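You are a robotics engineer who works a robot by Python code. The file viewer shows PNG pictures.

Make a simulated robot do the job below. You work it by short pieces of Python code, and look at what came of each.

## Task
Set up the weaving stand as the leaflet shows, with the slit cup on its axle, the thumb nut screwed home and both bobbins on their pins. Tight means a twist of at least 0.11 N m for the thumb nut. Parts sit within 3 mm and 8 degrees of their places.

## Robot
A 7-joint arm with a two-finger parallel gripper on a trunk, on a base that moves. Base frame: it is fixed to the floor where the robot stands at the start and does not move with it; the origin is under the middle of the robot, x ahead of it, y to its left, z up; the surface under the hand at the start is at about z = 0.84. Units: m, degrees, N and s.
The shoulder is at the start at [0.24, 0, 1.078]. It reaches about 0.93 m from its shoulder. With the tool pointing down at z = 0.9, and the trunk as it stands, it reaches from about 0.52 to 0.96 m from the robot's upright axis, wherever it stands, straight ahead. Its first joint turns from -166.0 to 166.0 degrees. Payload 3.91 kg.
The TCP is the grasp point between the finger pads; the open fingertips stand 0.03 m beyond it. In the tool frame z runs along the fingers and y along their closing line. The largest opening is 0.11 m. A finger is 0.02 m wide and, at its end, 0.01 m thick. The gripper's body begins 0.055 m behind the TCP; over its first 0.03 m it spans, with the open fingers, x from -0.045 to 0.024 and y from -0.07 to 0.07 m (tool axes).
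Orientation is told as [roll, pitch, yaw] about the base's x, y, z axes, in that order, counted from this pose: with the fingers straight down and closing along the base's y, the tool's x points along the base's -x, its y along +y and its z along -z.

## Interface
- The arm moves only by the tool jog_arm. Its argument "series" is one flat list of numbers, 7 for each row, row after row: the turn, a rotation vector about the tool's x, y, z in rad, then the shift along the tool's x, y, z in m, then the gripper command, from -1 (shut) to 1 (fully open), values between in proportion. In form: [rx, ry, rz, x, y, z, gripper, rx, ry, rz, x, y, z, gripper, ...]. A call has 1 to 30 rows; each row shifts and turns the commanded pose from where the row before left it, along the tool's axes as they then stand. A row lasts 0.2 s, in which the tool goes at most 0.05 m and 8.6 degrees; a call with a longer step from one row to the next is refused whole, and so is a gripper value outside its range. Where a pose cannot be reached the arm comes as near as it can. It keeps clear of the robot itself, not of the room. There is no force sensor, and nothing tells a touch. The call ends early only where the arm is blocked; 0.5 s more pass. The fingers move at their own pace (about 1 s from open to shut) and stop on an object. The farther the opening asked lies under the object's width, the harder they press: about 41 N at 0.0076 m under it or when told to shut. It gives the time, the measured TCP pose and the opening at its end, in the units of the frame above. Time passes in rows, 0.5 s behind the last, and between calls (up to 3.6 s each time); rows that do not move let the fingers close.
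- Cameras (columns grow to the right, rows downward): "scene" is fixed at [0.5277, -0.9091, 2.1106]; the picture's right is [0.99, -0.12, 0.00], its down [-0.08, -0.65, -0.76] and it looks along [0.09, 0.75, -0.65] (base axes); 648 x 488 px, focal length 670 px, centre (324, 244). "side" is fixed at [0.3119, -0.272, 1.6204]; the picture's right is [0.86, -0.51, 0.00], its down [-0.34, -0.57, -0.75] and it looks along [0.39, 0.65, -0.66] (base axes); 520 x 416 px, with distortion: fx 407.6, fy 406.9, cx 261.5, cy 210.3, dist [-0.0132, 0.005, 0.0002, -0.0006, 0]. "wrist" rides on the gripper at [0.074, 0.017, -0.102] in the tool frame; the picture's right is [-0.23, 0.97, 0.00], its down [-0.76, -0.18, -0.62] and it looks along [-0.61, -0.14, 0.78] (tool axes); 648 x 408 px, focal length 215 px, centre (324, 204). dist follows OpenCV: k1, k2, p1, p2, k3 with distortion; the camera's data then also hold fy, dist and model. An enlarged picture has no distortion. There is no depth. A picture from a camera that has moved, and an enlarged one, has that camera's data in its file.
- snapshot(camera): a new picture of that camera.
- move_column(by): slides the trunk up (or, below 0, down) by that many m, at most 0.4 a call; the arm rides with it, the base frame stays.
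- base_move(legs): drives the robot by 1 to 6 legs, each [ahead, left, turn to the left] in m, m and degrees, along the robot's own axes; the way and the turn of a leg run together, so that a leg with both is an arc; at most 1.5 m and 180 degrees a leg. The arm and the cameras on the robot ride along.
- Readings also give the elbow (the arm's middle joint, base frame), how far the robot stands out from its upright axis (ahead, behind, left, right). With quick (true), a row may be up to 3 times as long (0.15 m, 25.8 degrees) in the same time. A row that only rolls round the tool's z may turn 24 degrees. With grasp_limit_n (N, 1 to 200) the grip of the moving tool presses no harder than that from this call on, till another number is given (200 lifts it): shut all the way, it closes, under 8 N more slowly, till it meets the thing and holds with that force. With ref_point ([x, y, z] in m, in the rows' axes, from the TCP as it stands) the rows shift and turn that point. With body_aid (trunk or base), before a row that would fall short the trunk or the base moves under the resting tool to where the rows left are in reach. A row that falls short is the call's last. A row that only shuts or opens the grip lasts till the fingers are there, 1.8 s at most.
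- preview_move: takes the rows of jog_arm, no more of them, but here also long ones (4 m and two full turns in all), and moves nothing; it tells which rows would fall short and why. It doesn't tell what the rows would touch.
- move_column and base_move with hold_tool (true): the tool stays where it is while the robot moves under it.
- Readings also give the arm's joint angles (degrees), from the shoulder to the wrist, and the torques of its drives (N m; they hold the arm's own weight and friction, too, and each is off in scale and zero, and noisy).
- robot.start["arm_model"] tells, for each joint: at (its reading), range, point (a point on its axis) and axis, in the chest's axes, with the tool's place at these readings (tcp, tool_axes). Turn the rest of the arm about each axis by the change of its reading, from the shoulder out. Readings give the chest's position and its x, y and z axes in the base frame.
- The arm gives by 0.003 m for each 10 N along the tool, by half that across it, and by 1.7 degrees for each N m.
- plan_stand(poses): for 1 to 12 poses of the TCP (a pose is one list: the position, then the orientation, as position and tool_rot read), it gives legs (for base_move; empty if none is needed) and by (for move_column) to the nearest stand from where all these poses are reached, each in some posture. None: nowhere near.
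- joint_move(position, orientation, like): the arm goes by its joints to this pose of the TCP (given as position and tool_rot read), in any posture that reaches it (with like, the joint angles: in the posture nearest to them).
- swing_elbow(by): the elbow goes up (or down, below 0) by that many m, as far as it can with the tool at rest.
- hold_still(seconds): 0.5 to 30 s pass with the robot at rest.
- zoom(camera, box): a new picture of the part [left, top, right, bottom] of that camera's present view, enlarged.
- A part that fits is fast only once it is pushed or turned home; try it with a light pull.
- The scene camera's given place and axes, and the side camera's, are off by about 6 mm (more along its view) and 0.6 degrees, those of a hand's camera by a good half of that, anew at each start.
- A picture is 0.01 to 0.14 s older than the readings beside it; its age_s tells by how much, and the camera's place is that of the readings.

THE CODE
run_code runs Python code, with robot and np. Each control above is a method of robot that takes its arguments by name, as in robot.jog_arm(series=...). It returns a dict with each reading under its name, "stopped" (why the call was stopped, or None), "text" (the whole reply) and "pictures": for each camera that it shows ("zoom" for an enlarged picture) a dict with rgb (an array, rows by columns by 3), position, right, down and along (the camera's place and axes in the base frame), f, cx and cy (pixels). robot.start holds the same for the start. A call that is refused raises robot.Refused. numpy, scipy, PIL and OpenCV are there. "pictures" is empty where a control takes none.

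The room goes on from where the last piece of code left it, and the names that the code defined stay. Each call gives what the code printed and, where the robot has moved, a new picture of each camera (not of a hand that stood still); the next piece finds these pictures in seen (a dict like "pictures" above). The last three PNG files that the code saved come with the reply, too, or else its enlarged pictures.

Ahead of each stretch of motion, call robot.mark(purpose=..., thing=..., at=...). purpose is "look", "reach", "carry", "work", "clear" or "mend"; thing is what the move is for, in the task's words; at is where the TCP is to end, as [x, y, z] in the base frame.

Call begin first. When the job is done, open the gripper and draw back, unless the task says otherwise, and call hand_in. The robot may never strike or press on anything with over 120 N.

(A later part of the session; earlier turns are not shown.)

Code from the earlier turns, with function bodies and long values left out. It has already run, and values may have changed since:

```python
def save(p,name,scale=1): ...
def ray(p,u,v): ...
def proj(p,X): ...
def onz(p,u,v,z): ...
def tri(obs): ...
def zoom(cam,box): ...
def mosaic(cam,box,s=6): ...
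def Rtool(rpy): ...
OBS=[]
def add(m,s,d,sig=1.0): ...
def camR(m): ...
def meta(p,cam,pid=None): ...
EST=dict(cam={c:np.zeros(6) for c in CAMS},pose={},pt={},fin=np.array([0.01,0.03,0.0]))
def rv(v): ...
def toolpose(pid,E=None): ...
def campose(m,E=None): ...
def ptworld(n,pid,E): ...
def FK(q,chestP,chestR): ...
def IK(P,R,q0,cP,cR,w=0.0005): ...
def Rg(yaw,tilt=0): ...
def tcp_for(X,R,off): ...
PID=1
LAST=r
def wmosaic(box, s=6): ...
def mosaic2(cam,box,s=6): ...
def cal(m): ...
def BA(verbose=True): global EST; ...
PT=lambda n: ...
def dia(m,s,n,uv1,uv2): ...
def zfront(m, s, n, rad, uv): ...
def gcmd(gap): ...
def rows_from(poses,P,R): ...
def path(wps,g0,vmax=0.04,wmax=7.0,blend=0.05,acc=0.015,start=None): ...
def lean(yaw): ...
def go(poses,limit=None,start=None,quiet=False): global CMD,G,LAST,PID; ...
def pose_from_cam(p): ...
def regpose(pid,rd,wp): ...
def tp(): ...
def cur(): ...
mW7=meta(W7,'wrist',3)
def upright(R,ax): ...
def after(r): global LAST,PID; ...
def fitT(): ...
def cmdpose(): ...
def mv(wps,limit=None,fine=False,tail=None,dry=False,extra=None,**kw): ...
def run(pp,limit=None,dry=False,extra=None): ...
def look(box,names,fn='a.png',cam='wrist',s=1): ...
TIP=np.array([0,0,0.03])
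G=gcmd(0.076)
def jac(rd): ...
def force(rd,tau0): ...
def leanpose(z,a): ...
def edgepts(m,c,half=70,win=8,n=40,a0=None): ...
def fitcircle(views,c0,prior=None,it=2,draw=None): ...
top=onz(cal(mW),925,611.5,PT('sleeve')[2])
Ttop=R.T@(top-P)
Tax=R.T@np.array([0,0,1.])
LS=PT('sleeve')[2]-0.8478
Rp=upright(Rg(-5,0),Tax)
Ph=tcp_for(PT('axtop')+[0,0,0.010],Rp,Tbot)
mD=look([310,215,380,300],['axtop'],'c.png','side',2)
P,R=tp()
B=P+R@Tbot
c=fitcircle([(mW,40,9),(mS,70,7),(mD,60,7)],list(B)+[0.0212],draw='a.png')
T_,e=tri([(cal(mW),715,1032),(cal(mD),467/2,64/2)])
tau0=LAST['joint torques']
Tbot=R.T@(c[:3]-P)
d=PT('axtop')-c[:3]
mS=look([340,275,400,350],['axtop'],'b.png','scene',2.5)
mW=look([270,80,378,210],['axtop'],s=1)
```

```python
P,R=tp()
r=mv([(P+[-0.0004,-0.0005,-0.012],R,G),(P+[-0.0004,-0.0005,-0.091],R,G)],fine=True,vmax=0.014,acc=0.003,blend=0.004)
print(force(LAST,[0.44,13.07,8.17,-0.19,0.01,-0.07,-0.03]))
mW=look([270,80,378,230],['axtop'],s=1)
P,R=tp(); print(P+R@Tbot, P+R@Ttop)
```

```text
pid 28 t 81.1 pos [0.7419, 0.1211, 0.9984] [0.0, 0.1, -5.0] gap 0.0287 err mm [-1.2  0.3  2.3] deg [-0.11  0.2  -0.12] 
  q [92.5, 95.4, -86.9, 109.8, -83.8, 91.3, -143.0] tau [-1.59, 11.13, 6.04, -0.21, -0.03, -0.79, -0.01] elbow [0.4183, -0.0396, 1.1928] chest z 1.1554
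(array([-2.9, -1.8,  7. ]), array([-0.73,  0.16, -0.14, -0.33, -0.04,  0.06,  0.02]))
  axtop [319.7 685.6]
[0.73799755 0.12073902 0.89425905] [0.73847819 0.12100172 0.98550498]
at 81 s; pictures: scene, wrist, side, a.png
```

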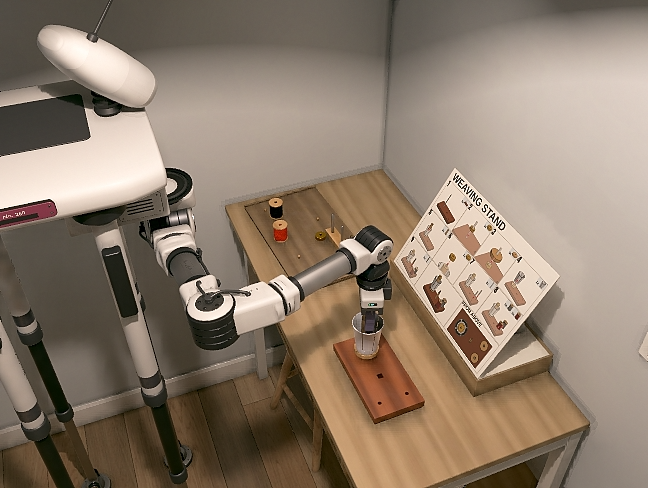

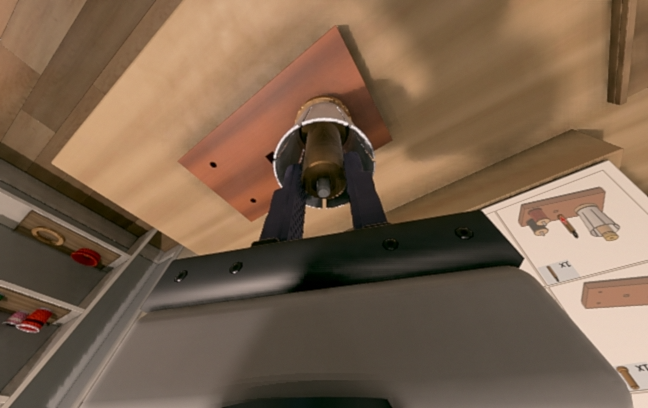

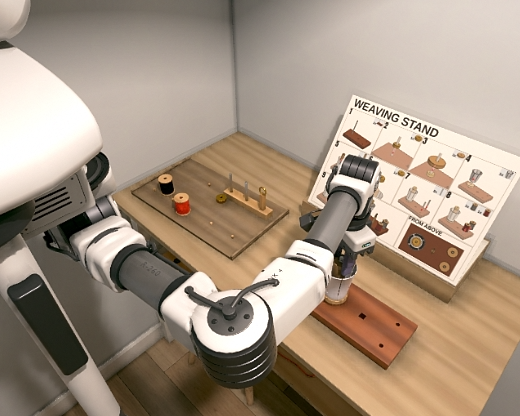

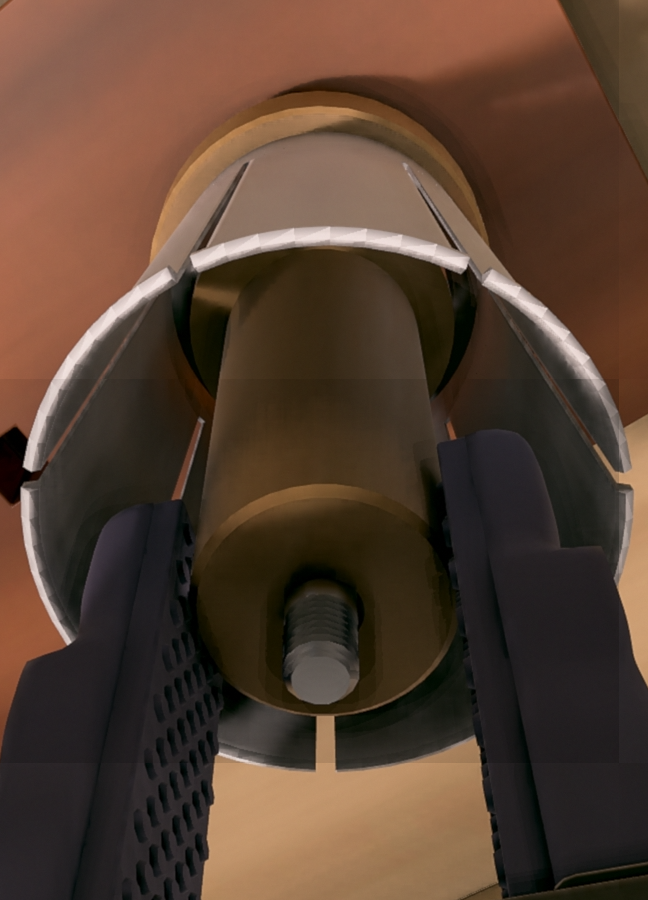

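```python
V_=[(1222,66),(1301,75),(1366,126),(1397,208),(1386,295),(1340,365),(1270,398),(1196,388),(1134,341),(1102,263),(1107,179),(1152,103)]
X=np.array([onz(cal(mW7),u,v,PT('nut')[2]-0.0005) for u,v in V_]); cN=X.mean(0); ang=np.degrees(np.arctan2(*(X-cN)[:,[1,0]].T)); print(cN.round(4),np.linalg.norm(X-cN,axis=1).mean(),(ang%30).round(1))
vert=np.median(ang%30); yawN=vert+15
while yawN>34: yawN-=30
print('yaw for flats',yawN)
P,R=cmdpose()
robot.mark(purpose='clear',thing='wooden sleeve',at=[float(x) for x in P+[0,0,0.06]])
r=run([(P+[0,0,0.002],R,G),(P+[0,0,0.002],R,gcmd(0.039))])
Rn=Rg(yawN,0); Pn=tcp_for(np.array([cN[0],cN[1],0.8505]),Rn,TIP)
robot.mark(purpose='reach',thing='thumb nut',at=[float(x) for x in Pn])
Pc,Rc=cmdpose()
pp=path([(P+[0,0,0.085],R,G),(Pn+[0,0,0.17],Rn,G),(Pn+[0,0,0.033],Rn,G,0.03)],G,start=(Pc,Rc),blend=[0.035,0.06])
pp=[(p,R_,G if p[1]<0.2 else gcmd(0.052)) for p,R_,g in pp]
r=run(pp)
mW=look([200,60,420,240],['nut','pegb','pegc','holdA'])
mS=look([355,305,381,335],['axtop'],'b.png','scene',6)
mD=look([326,248,356,280],['axtop'],'c.png','side',5)
```

```text
[0.6796 0.5708 0.8627] 0.01580987431092196 [15.  14.7 14.7 14.8 14.9 14.8 14.7 14.8 14.8 14.7 15.6 14.5]
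yaw for flats 29.753233847252726
pid 29 t 82.2 pos [0.741, 0.1224, 0.9958] [0.0, 0.1, -5.0] gap 0.0386 err mm [ 0.7  1.6 -1.2] deg [-0.03  0.07 -0.12] 
  q [92.5, 95.4, -87.0, 110.0, -83.9, 91.1, -142.8] tau [1.02, 12.82, 8.86, -0.53, 0.03, 0.03, -0.03] elbow [0.4204, -0.04, 1.1901] chest z 1.1562
pid 30 t 86.5 pos [0.6799, 0.5688, 0.912] [0.4, -0.3, 29.6] gap 0.0516 err mm [-1.6 -2.4 -1.1] deg [ 0.3  -0.07 -0.26] 
  q [34.6, 94.7, -99.5, 113.1, -89.4, 79.0, -117.1] tau [0.49, 13.45, 8.18, 0.05, -0.04, 0.03, -0.04] elbow [0.6585, 0.2141, 1.1847] chest z 1.1582
  nut [759.5 602.6]
  pegb [ 197.8 -272.7]
  pegc [-622.  -221.3]
  holdA [841.9 744. ]
  axtop [476.9 335.2]
  axtop [472.5 282.3]
at 87 s; pictures: scene, wrist, side, a.png, b.png, c.png
```

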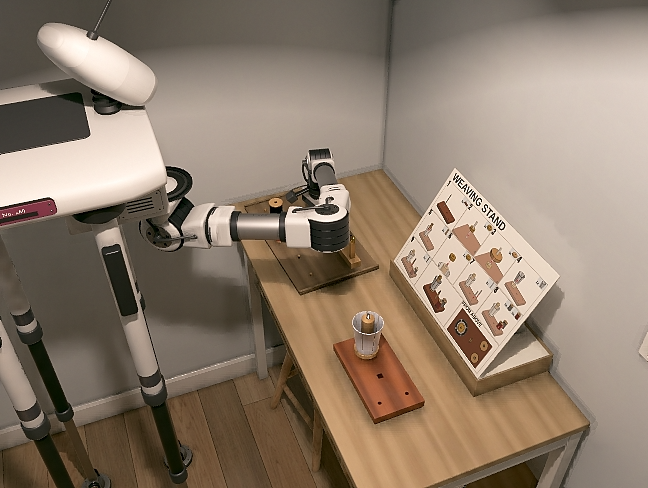

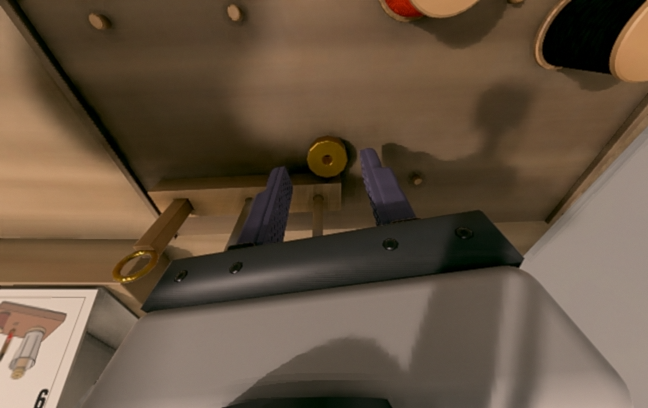

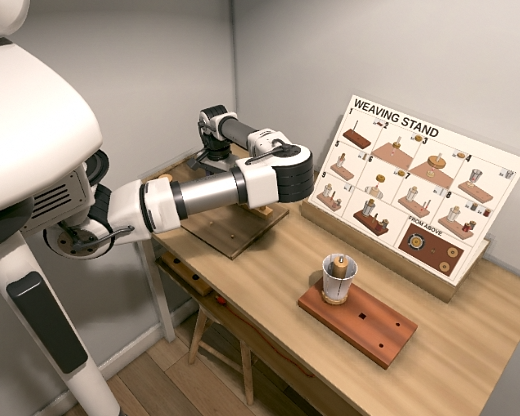

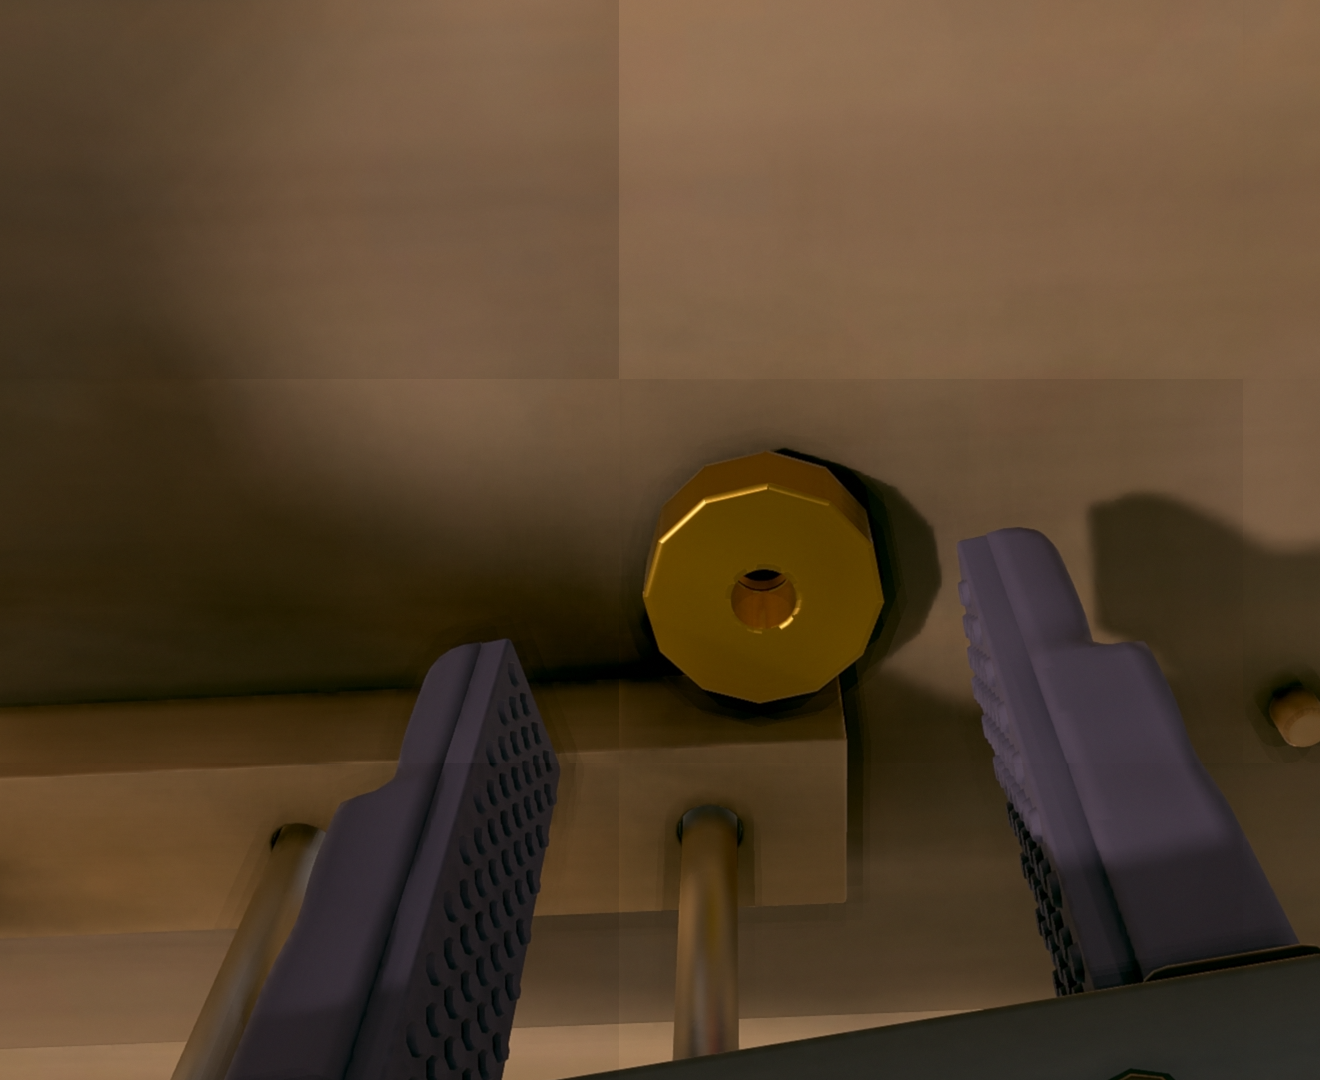

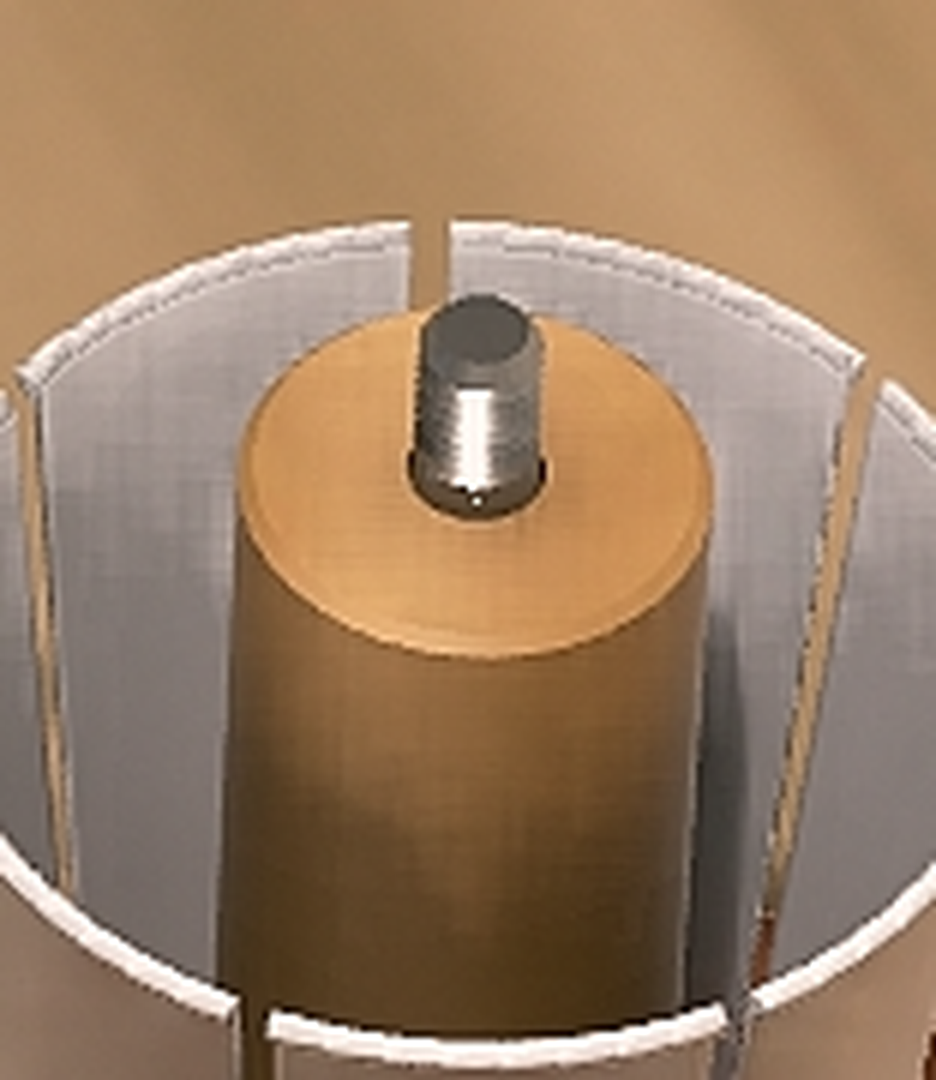

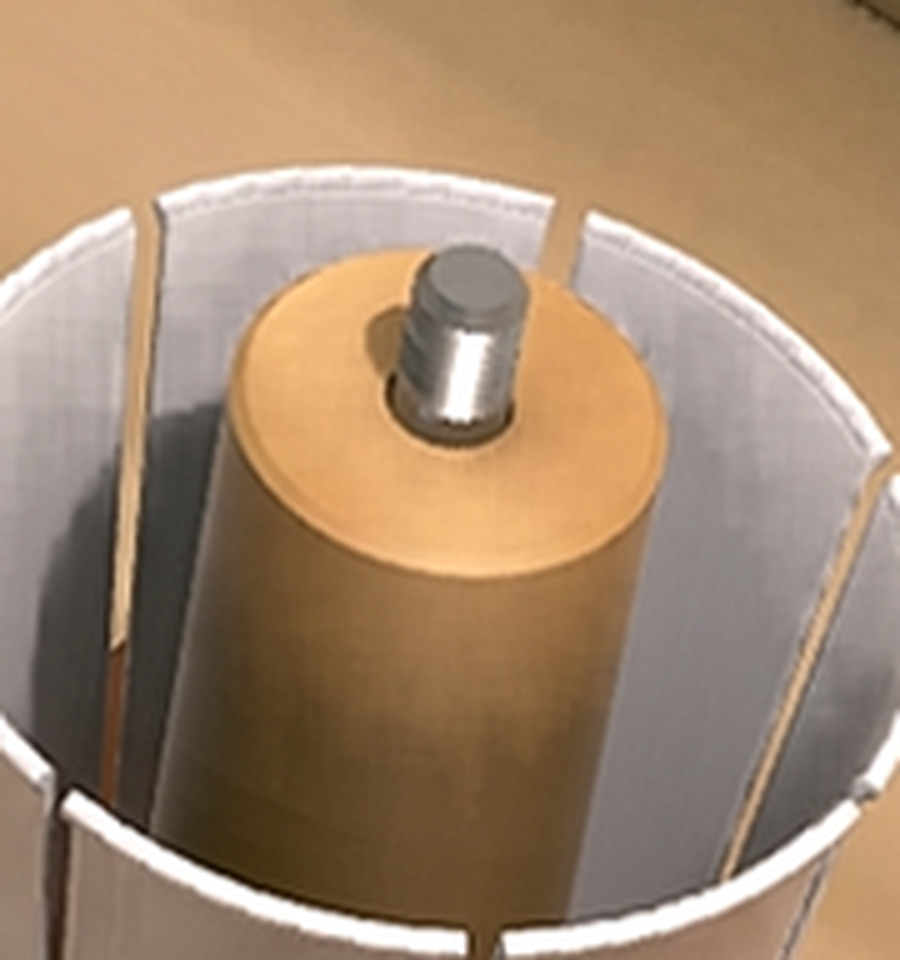

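```python
add(mW,1,{'nut':(764,599.5),'holdA':(846,740)},1.5)
mW2=look([85,0,250,35],['pegb','pegc'],'a.png')
mS_sleeve,mD_sleeve=mS,mD
T_,e=tri([(cal(mS),477/6,471/6),(cal(mD),450/5,400/5)]); A_,e2=tri([(cal(mS),480/6,329/6),(cal(mD),474/5,281/5)]); print('sleeve top',T_.round(4),'axle top',A_.round(4),A_-T_)
```

```text
pegb [887.8  87.3]
  pegc [ 68.  138.7]
sleeve top [0.7399 0.1207 0.985 ] axle top [0.7394 0.1202 0.9981] [-0.00043172 -0.00044956  0.01318518]
at 87 s; pictures: a.png
```

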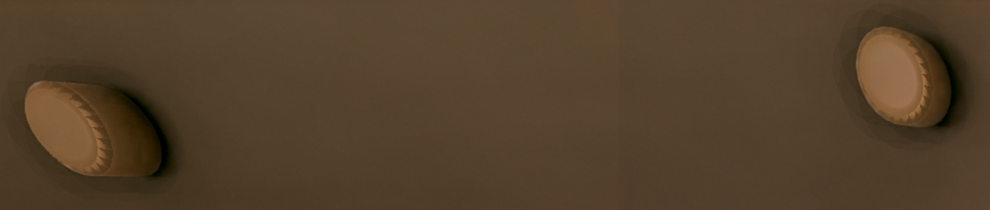

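```python
add(mW2,1,{'pegb':(889,72),'pegc':(62,127)},2.5)
BA(['nut'])
print('nut bottom',zfront(mW,1,'nut',0.0158,(768,451)))
N=PT('nut'); Rn=Rg(29,0); Pn=tcp_for(np.array([N[0],N[1],0.851]),Rn,TIP)
P,R=tp(); print(((Pn-P)*1000).round(1)); G=gcmd(0.042)
r=mv([(Pn+[0,0,0.02],Rn,G,0.006),(Pn,Rn,G,0.008)],limit=25,fine=True,tail=[gcmd(0.023)],acc=0.004,blend=0.004)
mW=look([240,110,400,230],['nut','holdA'],s=1.3)
```

```text
rms 0.42
scene [1.2 1.7 6.1] [-0.12 -0.42  0.15] 0.0018 sd [2.  2.  6.2] [0.06 0.06 0.07]
side [ 2.8  2.2 -7.1] [-0.23 -0.11  0.01] 0.0015 sd [1.4 1.5 3.1] [0.08 0.07 0.07]
wrist [-0.5  1.5 -5. ] [0.07 0.11 0.13] -0.0014 sd [0.2 0.4 0.7] [0.08 0.06 0.05]
fin [0.0097 0.0294 0.0007]
pose 24 [ 0.53 -0.24  0.44] [-0.   -0.06 -0.04]
pose 25 [-1.04 -0.16  0.17] [ 0.03  0.02 -0.05]
pose 26 [ 0.66  0.15 -0.25] [ 0.03 -0.04 -0.01]
pose 30 [ 0.87 -0.23 -0.43] [ 0.01 -0.02  0.  ]
nut [0.6795 0.5711 0.8632] [0.4 0.3 0.6]
nut bottom 0.8524686412520954
[  0.6   2.9 -30.9]
pid 31 t 88.9 pos [0.6807, 0.5738, 0.8843] [-0.2, 0.1, 29.6] gap 0.0305 err mm [ 1.6 -1.9  1.5] deg [ 0.06 -0.06  0.22] 
  q [32.9, 92.8, -102.5, 111.2, -91.9, 77.5, -116.9] tau [0.55, 13.26, 7.66, 0.84, 0.05, 0.0, -0.09] elbow [0.6623, 0.2221, 1.1695] chest z 1.1582
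  nut [660.2 499. ]
  holdA [784.9 706.5]
at 89 s; pictures: scene, wrist, side, a.png
```

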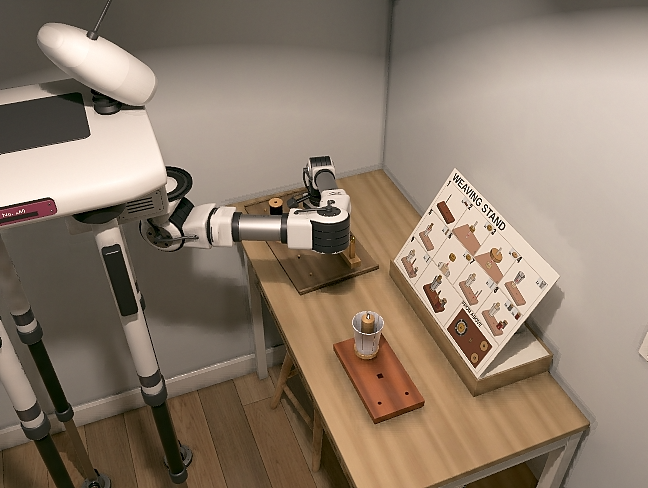

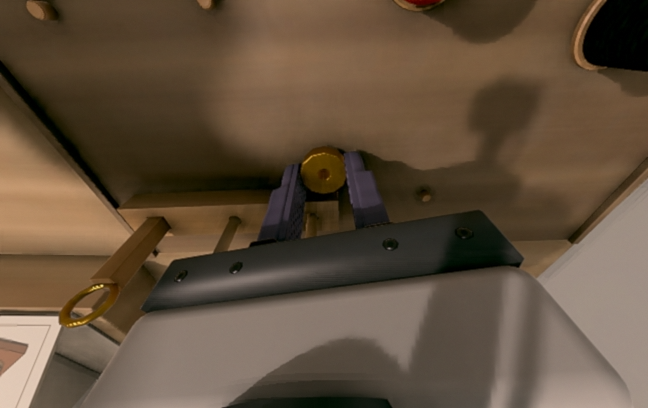

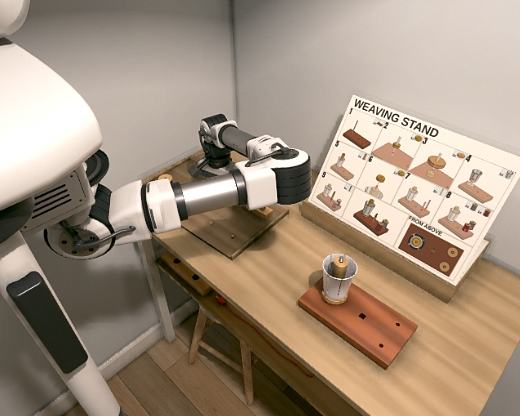

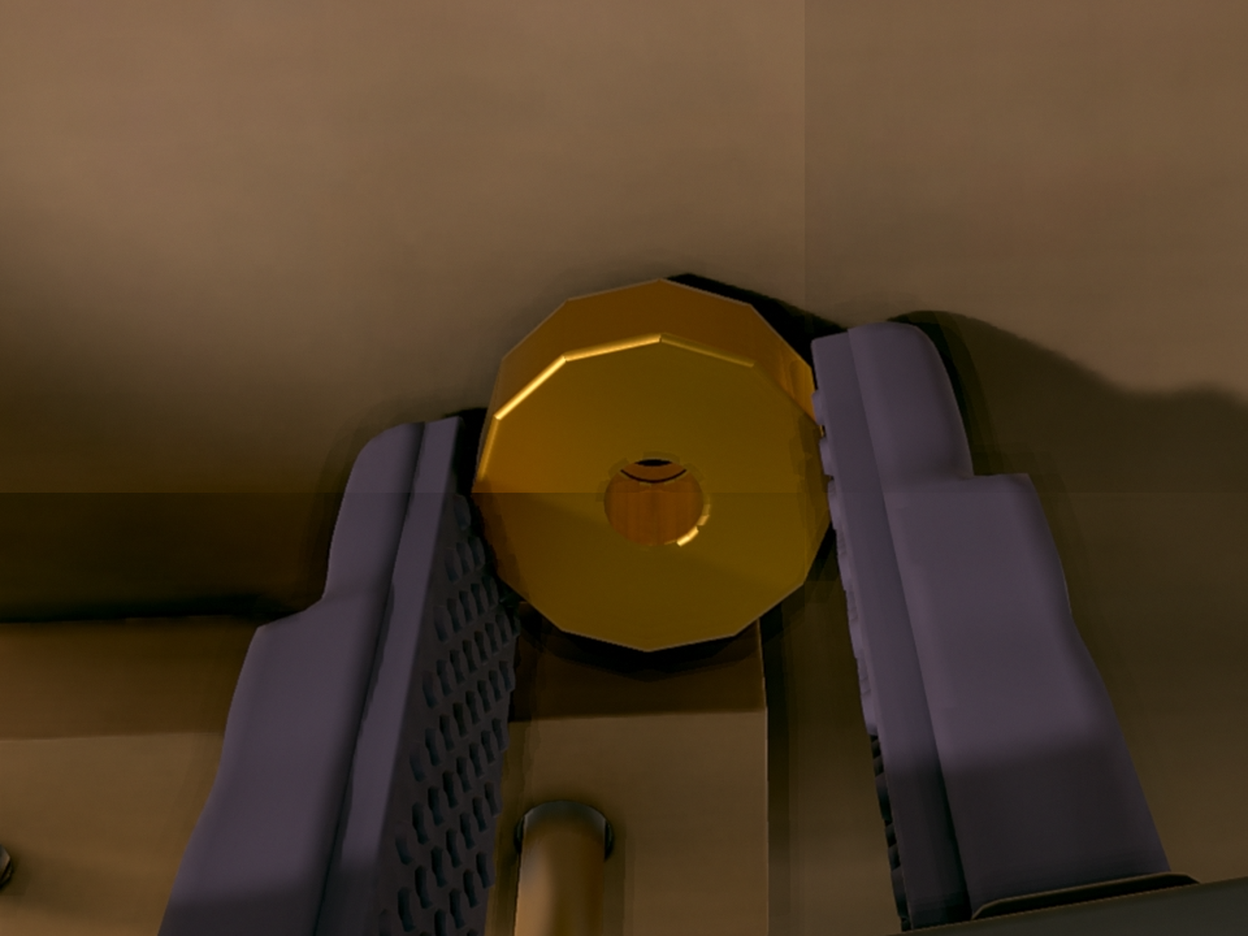

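```python
add(mW,1.3,{'holdA':(767,711),'nut':(655,501)},1.8)
mW2=look([20,0,230,30],['pegb','pegc'],'a.png')
mW3=look([100,185,250,245],['holdB','p2base'],'b.png')
```

```text
pegb [1119.2  -16.3]
  pegc [110.4  52.1]
  holdB [114.4 143.6]
  p2base [826.1 207.9]
at 89 s; pictures: a.png, b.png
```

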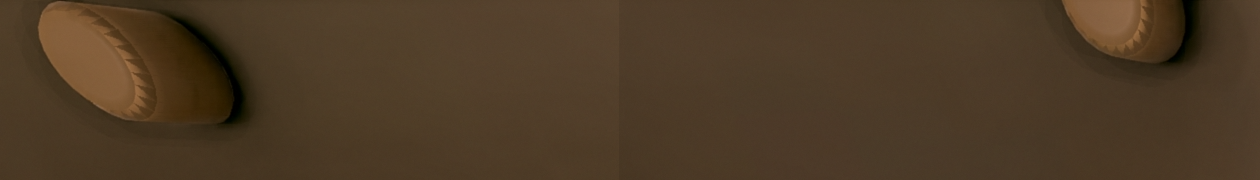

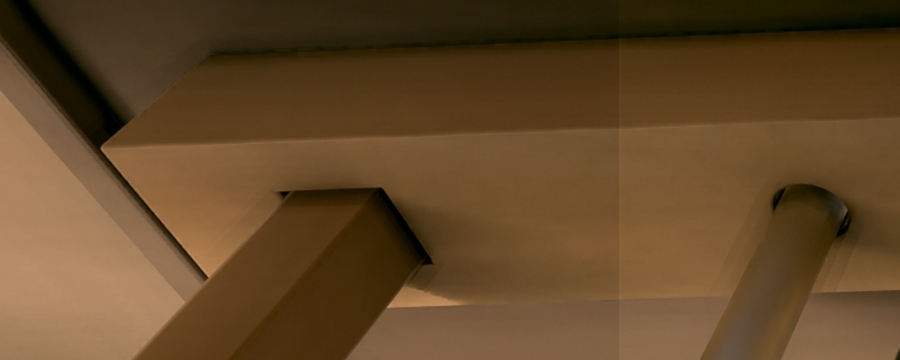

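```python
OBS[:]=[o for o in OBS if not (o[0]['pid']==PID and o[1]=='nut')]
add(mW2,1,{'pegc':(86,60)},3); add(mW3,1,{'holdB':(100,148),'p2base':(811,212)},2)
BA(False)
P,R=tp(); top=onz(cal(mW),655/1.3,501/1.3,PT('nut')[2]); print((top-PT('nut')).round(4),P.round(4))
Ttop=R.T@(top-P); Tax=R.T@np.array([0,0,1.]); Tbot=Ttop-0.014*Tax; print(Ttop.round(4),Tax.round(4))
Rp=Rg(16,0); Ph=tcp_for(PT('axtop')+[0,0,0.010],Rp,Tbot)
robot.mark(purpose='carry',thing='thumb nut',at=[float(x) for x in Ph-[0,0,0.014]])
r=mv([(P+[-0.003,-0.001,0.025],R,G,0.015),(P+[-0.004,-0.001,0.19],R,G),(Ph+[0,0,0.03],Rp,G),(Ph,Rp,G,0.012)],blend=[0.01,0.06,0.025],acc=0.012)
mW=look([170,10,420,215],['cNL','cNR','cFL','hn','sq1','axtop'])
mS=look([350,290,390,335],['axtop'],'b.png','scene',4)
mD=look([320,235,370,285],['axtop'],'c.png','side',3)
```

```text
rms 0.42
[-0.0006  0.0011  0.    ] [0.681  0.5732 0.8836]
[0.0023 0.0001 0.0203] [ 0.0025 -0.0033 -1.    ]
pid 32 t 93.8 pos [0.7425, 0.1221, 1.0413] [0.2, -0.2, 16.4] gap 0.0303 err mm [-0.7  0.9 -2.8] deg [ 0.21 -0.06  0.27] 
  q [92.0, 94.6, -80.5, 108.8, -82.4, 97.2, -164.2] tau [1.02, 13.67, 8.45, -0.29, -0.13, -0.04, -0.05] elbow [0.4213, -0.0393, 1.1973] chest z 1.1583
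  cNL [1140.7  165.5]
  cNR [-27.2 490.7]
  cFL [1203.3  823.2]
  hn [202.2 597.3]
  sq1 [589.3 650.7]
  axtop [915.1 903.7]
  axtop [437.9 583.5]
  axtop [391.5 403.4]
at 94 s; pictures: scene, wrist, side, a.png, b.png, c.png
```

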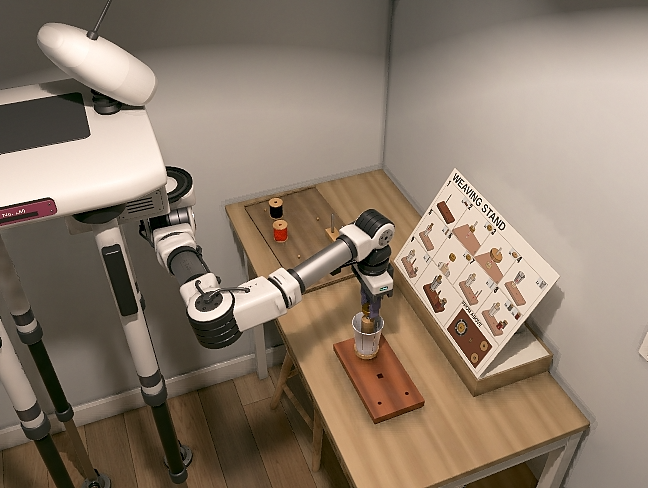

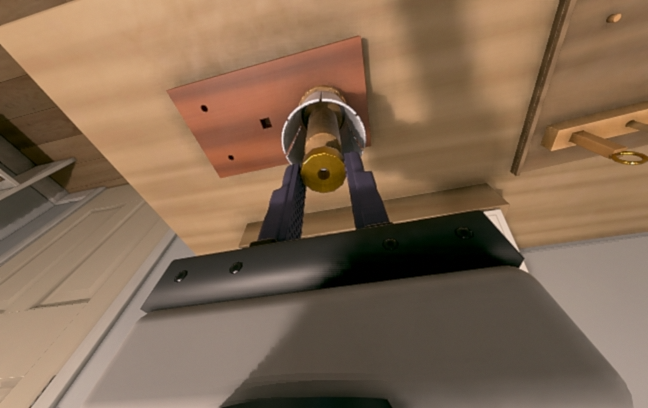

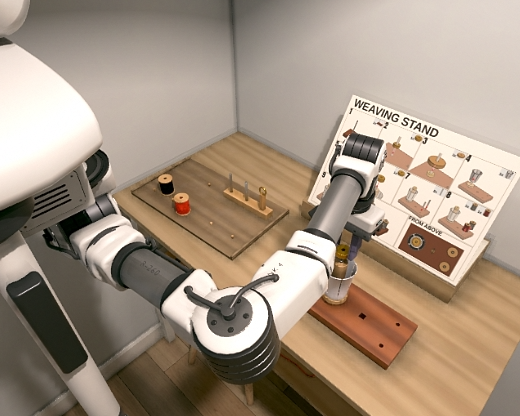

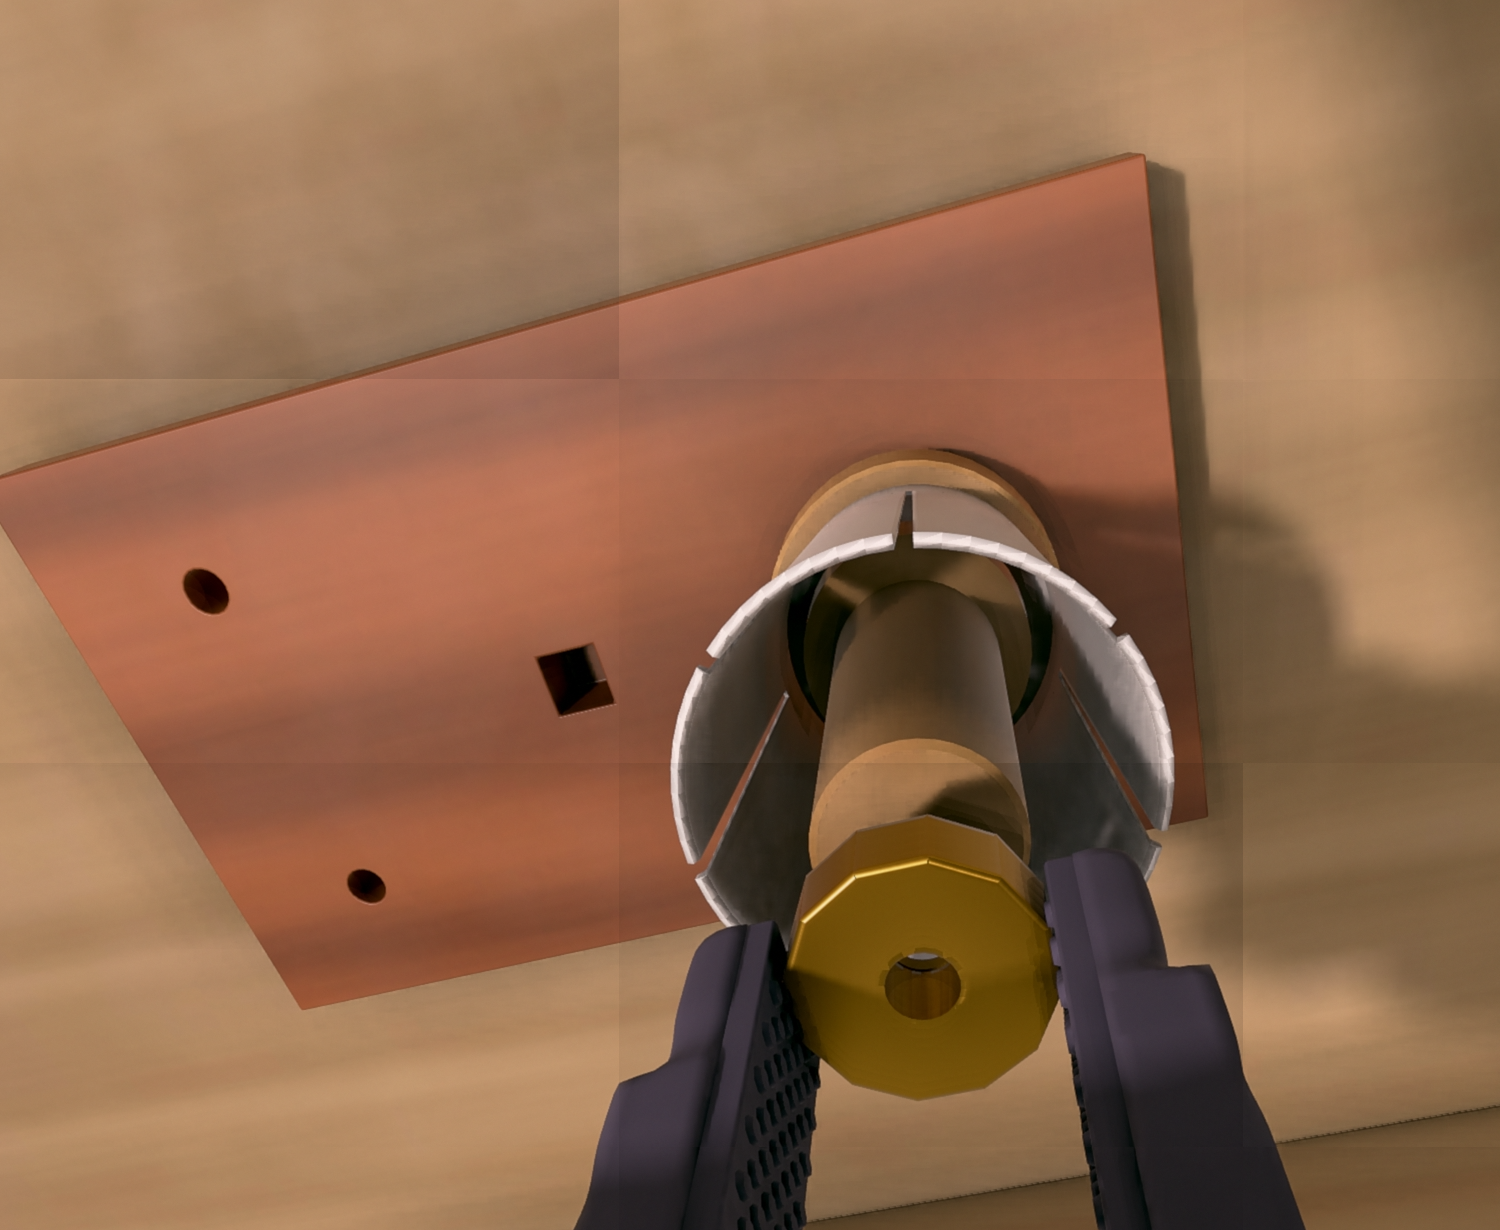

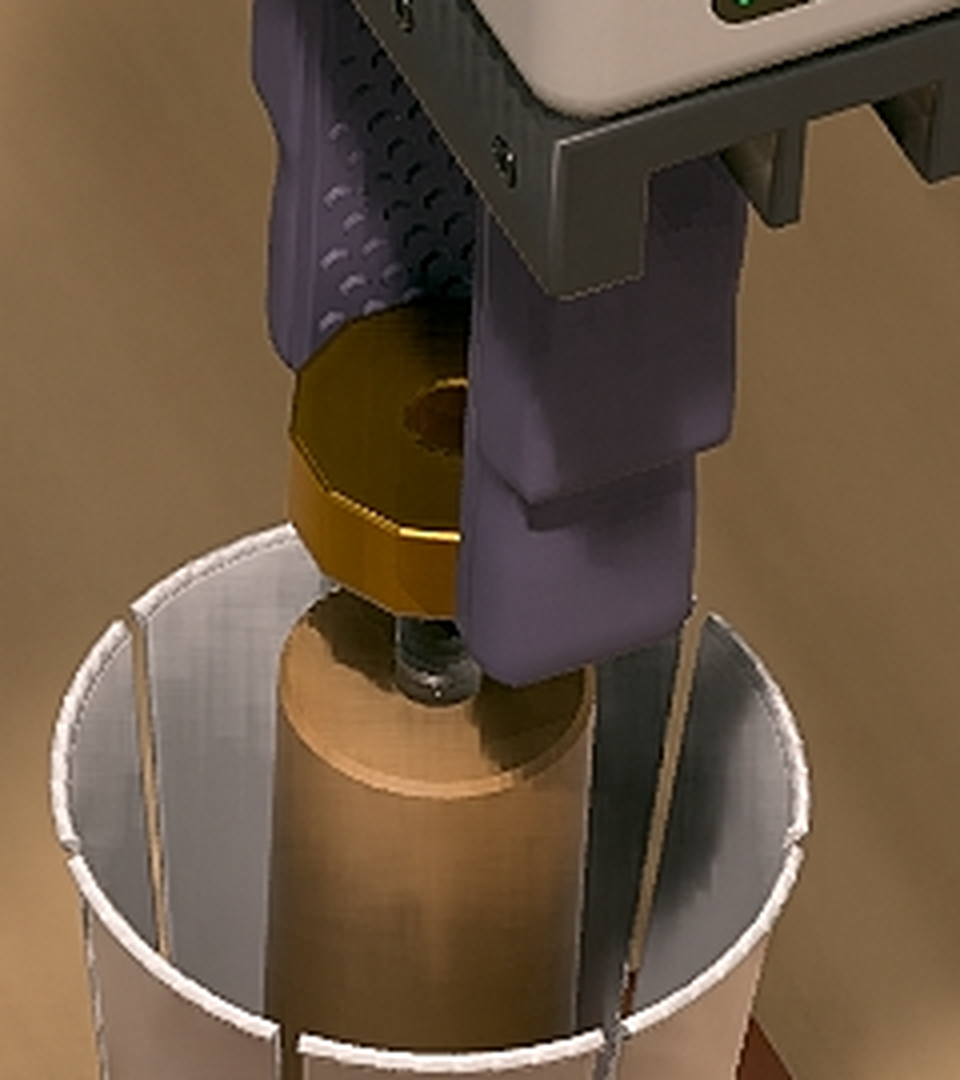

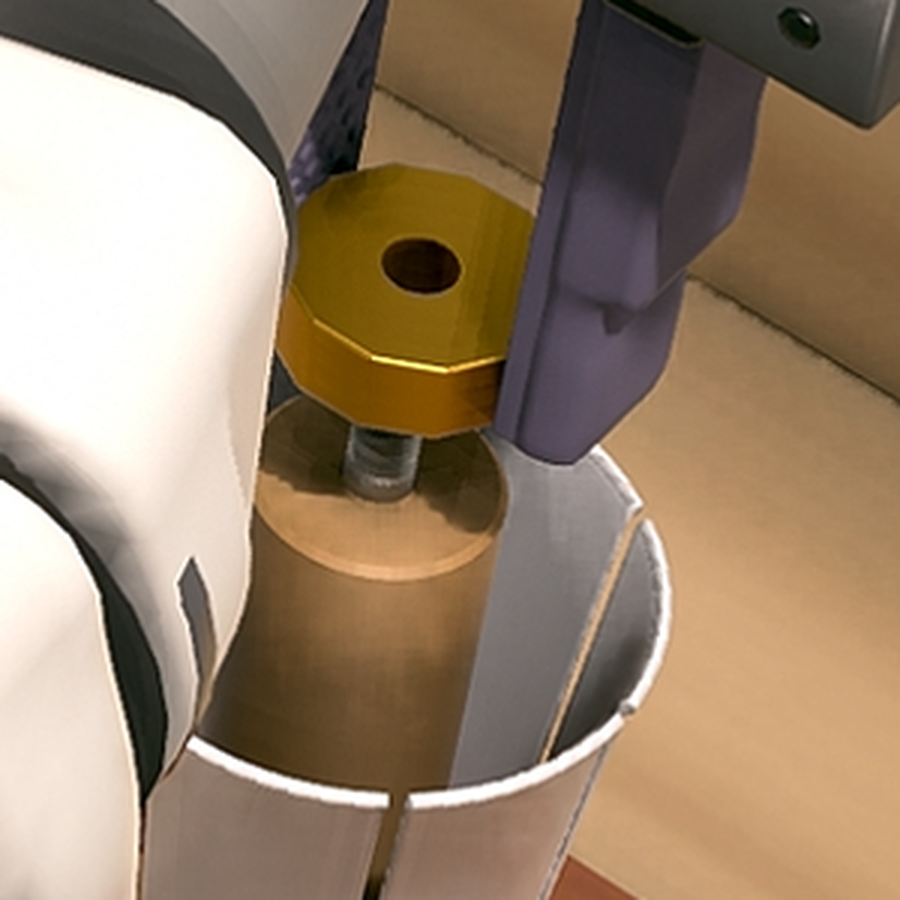

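```python
add(mW,1,{'cNL':(1144,157),'hn':(206,591),'hf':(366.5,886),'sq1':(593,643),'sq2':(615,704),'sq3':(560,716),'sq4':(535,657),'cFR':(302,1010),'cFL':(1208,816),'Tnut':(923,985)},1.3)
add(mD,3,{'Tnut':(422,265)},0.7); add(mS,4,{'Tnut':(452,417)},0.8)
add(mS_sleeve,6,{'axtop':(480,329)},0.6); add(mD_sleeve,5,{'axtop':(474,281)},0.6)
EST['pt']['Tnut']=Ttop.copy()
BA(['Tnut','axtop'])
P,R=tp(); NT=P+R@PT('Tnut'); print('nut top - axle top',((NT-PT('axtop'))*1000).round(2),'axis',(R@Tax).round(4),'tool z',R[:,2].round(4),'cmd z',cmdpose()[1][:,2].round(4))
EST['pt']['_n']=NT
print('bottom',NT[2]-zfront(mD,3,'_n',0.0155,(405,436)),NT[2]-zfront(mW,1,'_n',0.0158,(930,815)),'top edge',NT[2]-zfront(mW,1,'_n',0.0158,(928,858)))
```

```text
rms 0.43
scene [0.6 2.6 7.1] [-0.09 -0.4   0.15] 0.0017 sd [1.8 1.8 6.2] [0.06 0.06 0.07]
side [ 2.2  2.6 -6.4] [-0.21 -0.08  0.01] 0.0011 sd [1.2 1.3 3.1] [0.07 0.06 0.06]
wrist [-0.4  1.5 -5. ] [0.08 0.1  0.15] -0.0013 sd [0.2 0.4 0.7] [0.07 0.05 0.05]
fin [0.0097 0.0294 0.0007]
pose 26 [ 0.61  0.17 -0.31] [ 0.03 -0.03 -0.  ]
pose 30 [ 0.89 -0.33 -0.46] [ 0.01 -0.02  0.02]
pose 31 [-0.74  1.44 -0.36] [ 0.02  0.01 -0.03]
pose 32 [ 1.21 -0.57  0.8 ] [-0.01  0.03 -0.08]
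Tnut [0.0025 0.     0.0202] [0.4 0.2 0.7]
axtop [0.7392 0.1202 0.9979] [0.4 0.3 0.6]
nut top - axle top [ 0.5   0.08 22.19] axis [-0.002  -0.0073  1.    ] tool z [ 6.0e-04  3.5e-03 -1.0e+00] cmd z [ 0.e+00  2.e-04 -1.e+00]
bottom 0.011015498304090654 0.010438400855923291 top edge -0.0005532519012791948
at 94 s; pictures: none, as the robot has not moved
```

```python
tau0=LAST['joint torques']; P,R=tp(); d=PT('axtop')-NT
robot.mark(purpose='work',thing='thumb nut',at=[float(x) for x in P+[0,0,-0.02]])
r=mv([(P+[d[0],d[1],-0.005],R,G,0.003),(P+[d[0],d[1],-0.012],R,G,0.002)],fine=True,blend=0.002,acc=0.002)
print(force(LAST,tau0))
mW=look([280,130,370,210],['axtop','Tnut'],s=2)
mD=look([320,235,370,285],['axtop','Tnut'],'c.png','side',3)
```

```text
pid 33 t 95.3 pos [0.7412, 0.1209, 1.0292] [0.2, -0.3, 16.3] gap 0.0303 err mm [-0.1  0.8  0.2] deg [ 0.09 -0.09  0.13] 
  q [92.2, 93.9, -81.5, 109.2, -83.3, 96.5, -164.1] tau [0.91, 13.1, 8.22, -0.63, 0.04, -0.05, -0.12] elbow [0.4231, -0.0391, 1.1874] chest z 1.1582
(array([ 0.2, -0.5,  0.9]), array([ 0.05, -0.25,  0.12, -0.55,  0.05, -0.  , -0.07]))
  axtop [516.5 434.1]
  Tnut [525.7 531. ]
  axtop [392.2 402.3]
  Tnut [400.  328.5]
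at 95 s; pictures: scene, wrist, side, a.png, c.png
```

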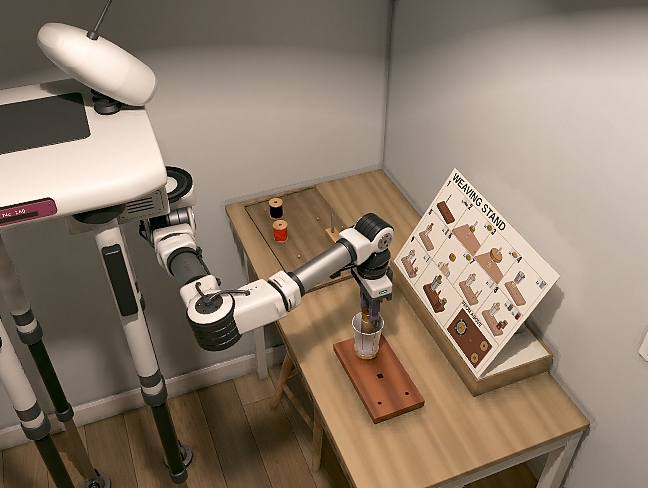

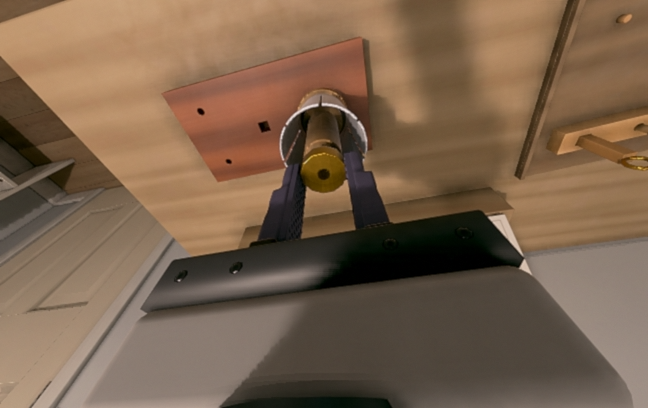

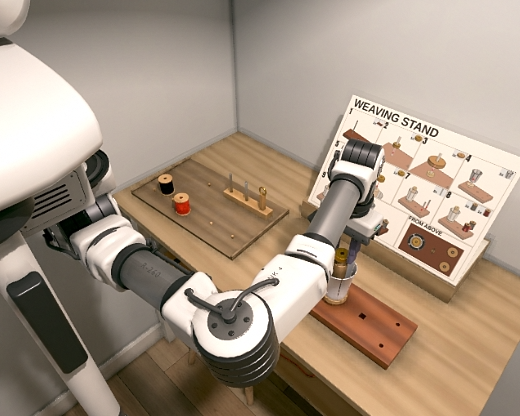

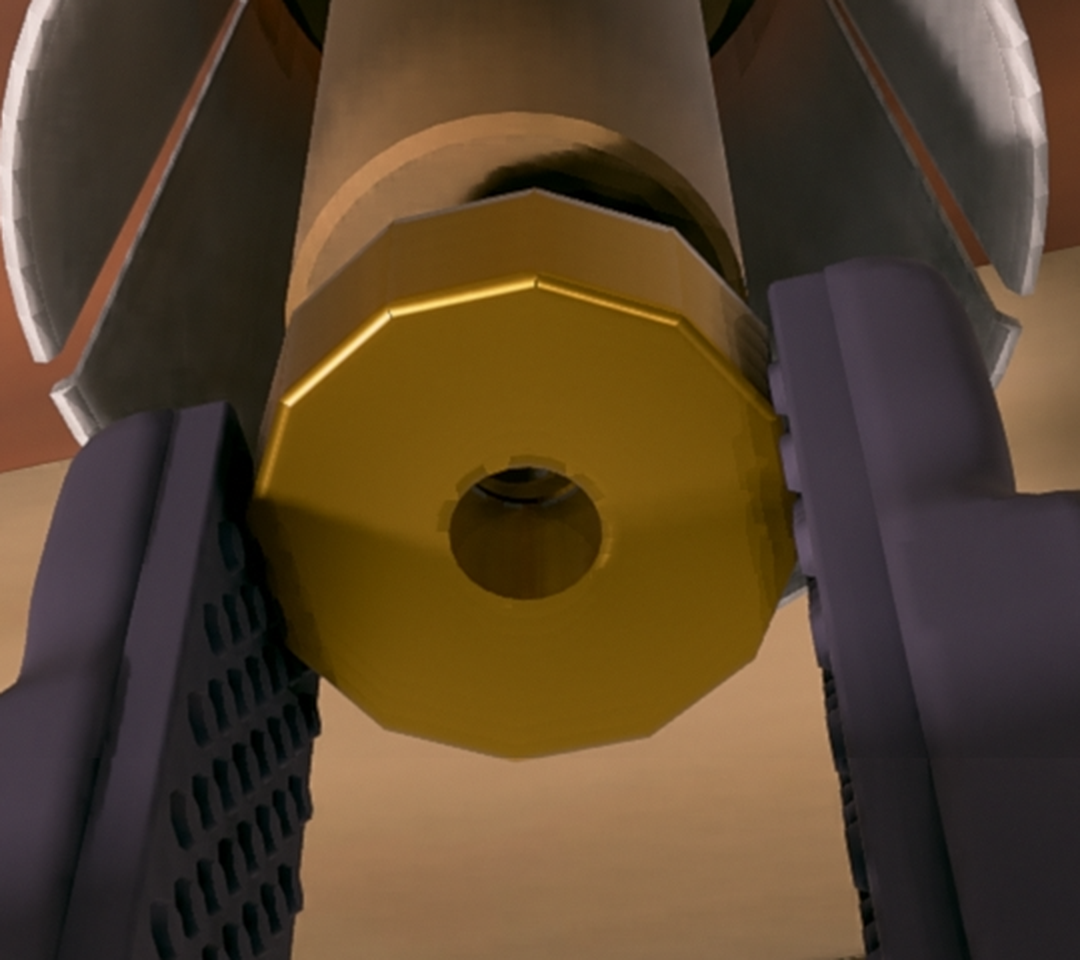

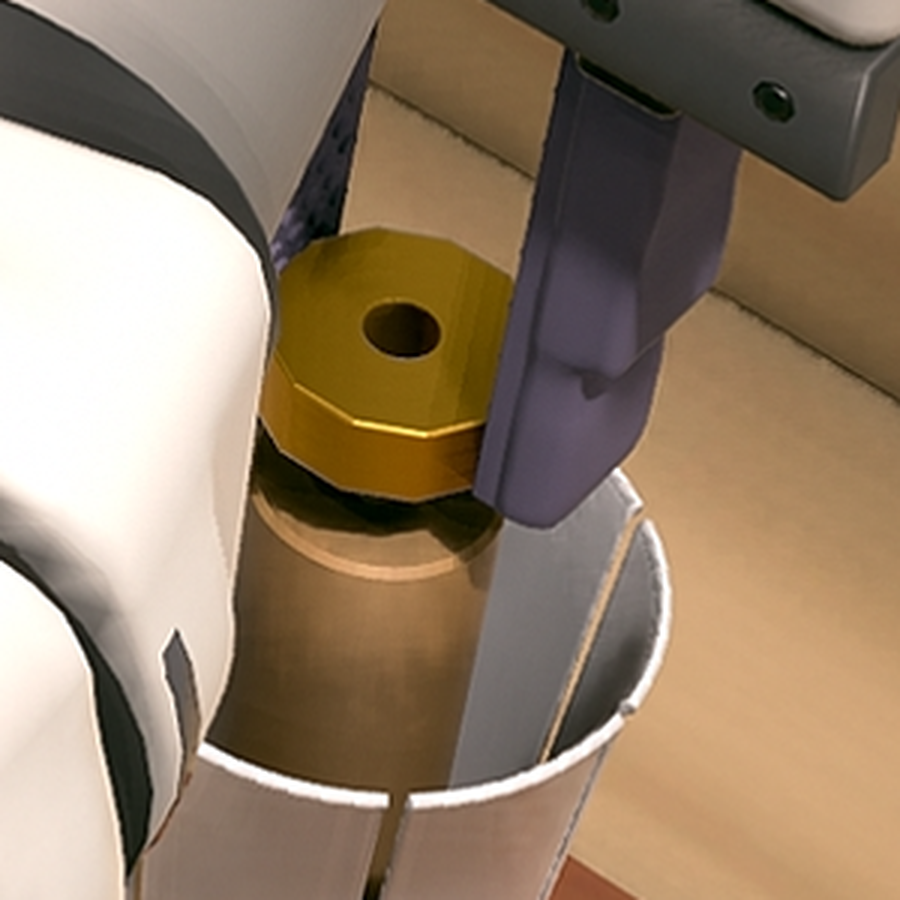

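```python
tau0=(np.array(tau0)+np.array(LAST['joint torques']))/2; zfree=cmdpose()[0][2]; offz=(tp()[0]+tp()[1]@PT('Tnut')-PT('axtop'))[2]; print(offz)
for k in range(3):
    Pc,Rc=cmdpose()
    r=run([(Pc-[0,0,0.0015],Rc,G),(Pc-[0,0,0.003],Rc,G)])
    F,e=force(LAST,tau0); print(F,e)
    if F[2]>2.5: break
mW=look([280,130,370,210],['axtop','Tnut'],s=2)
mD=look([320,235,370,285],['axtop','Tnut'],'c.png','side',3)
```

```text
0.012217864157314073
pid 34 t 96.4 pos [0.742, 0.1203, 1.0278] [0.1, -0.2, 16.2] gap 0.0303 err mm [-0.4 -1.  -0.1] deg [ 0.1  -0.03  0.18] 
  q [92.3, 93.7, -81.8, 109.3, -83.6, 96.3, -164.2] tau [2.05, 13.53, 8.35, -0.99, -0.25, 0.29, -0.11] elbow [0.4211, -0.0405, 1.1859] chest z 1.1582
[ 0.7  1.7 -0.3] [ 0.22 -0.18  0.11 -0.15  0.03 -0.02 -0.03]
pid 35 t 97.1 pos [0.742, 0.1203, 1.0278] [0.1, -0.2, 16.2] gap 0.0303 err mm [-0.4 -1.   3. ] deg [ 0.12 -0.06  0.2 ] 
  q [92.3, 93.7, -81.8, 109.2, -83.6, 96.2, -164.3] tau [3.17, 12.15, 5.47, -1.57, -0.75, 0.57, -0.19] elbow [0.4211, -0.0405, 1.1859] chest z 1.1584
[0.6 4.2 6.6] [ 0.27 -0.08  0.03 -0.22  0.05 -0.02 -0.1 ]
  axtop [545.5 467.1]
  Tnut [525.7 531. ]
  axtop [392.2 402.3]
  Tnut [403.7 359. ]
at 97 s; pictures: scene, wrist, side, a.png, c.png
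```

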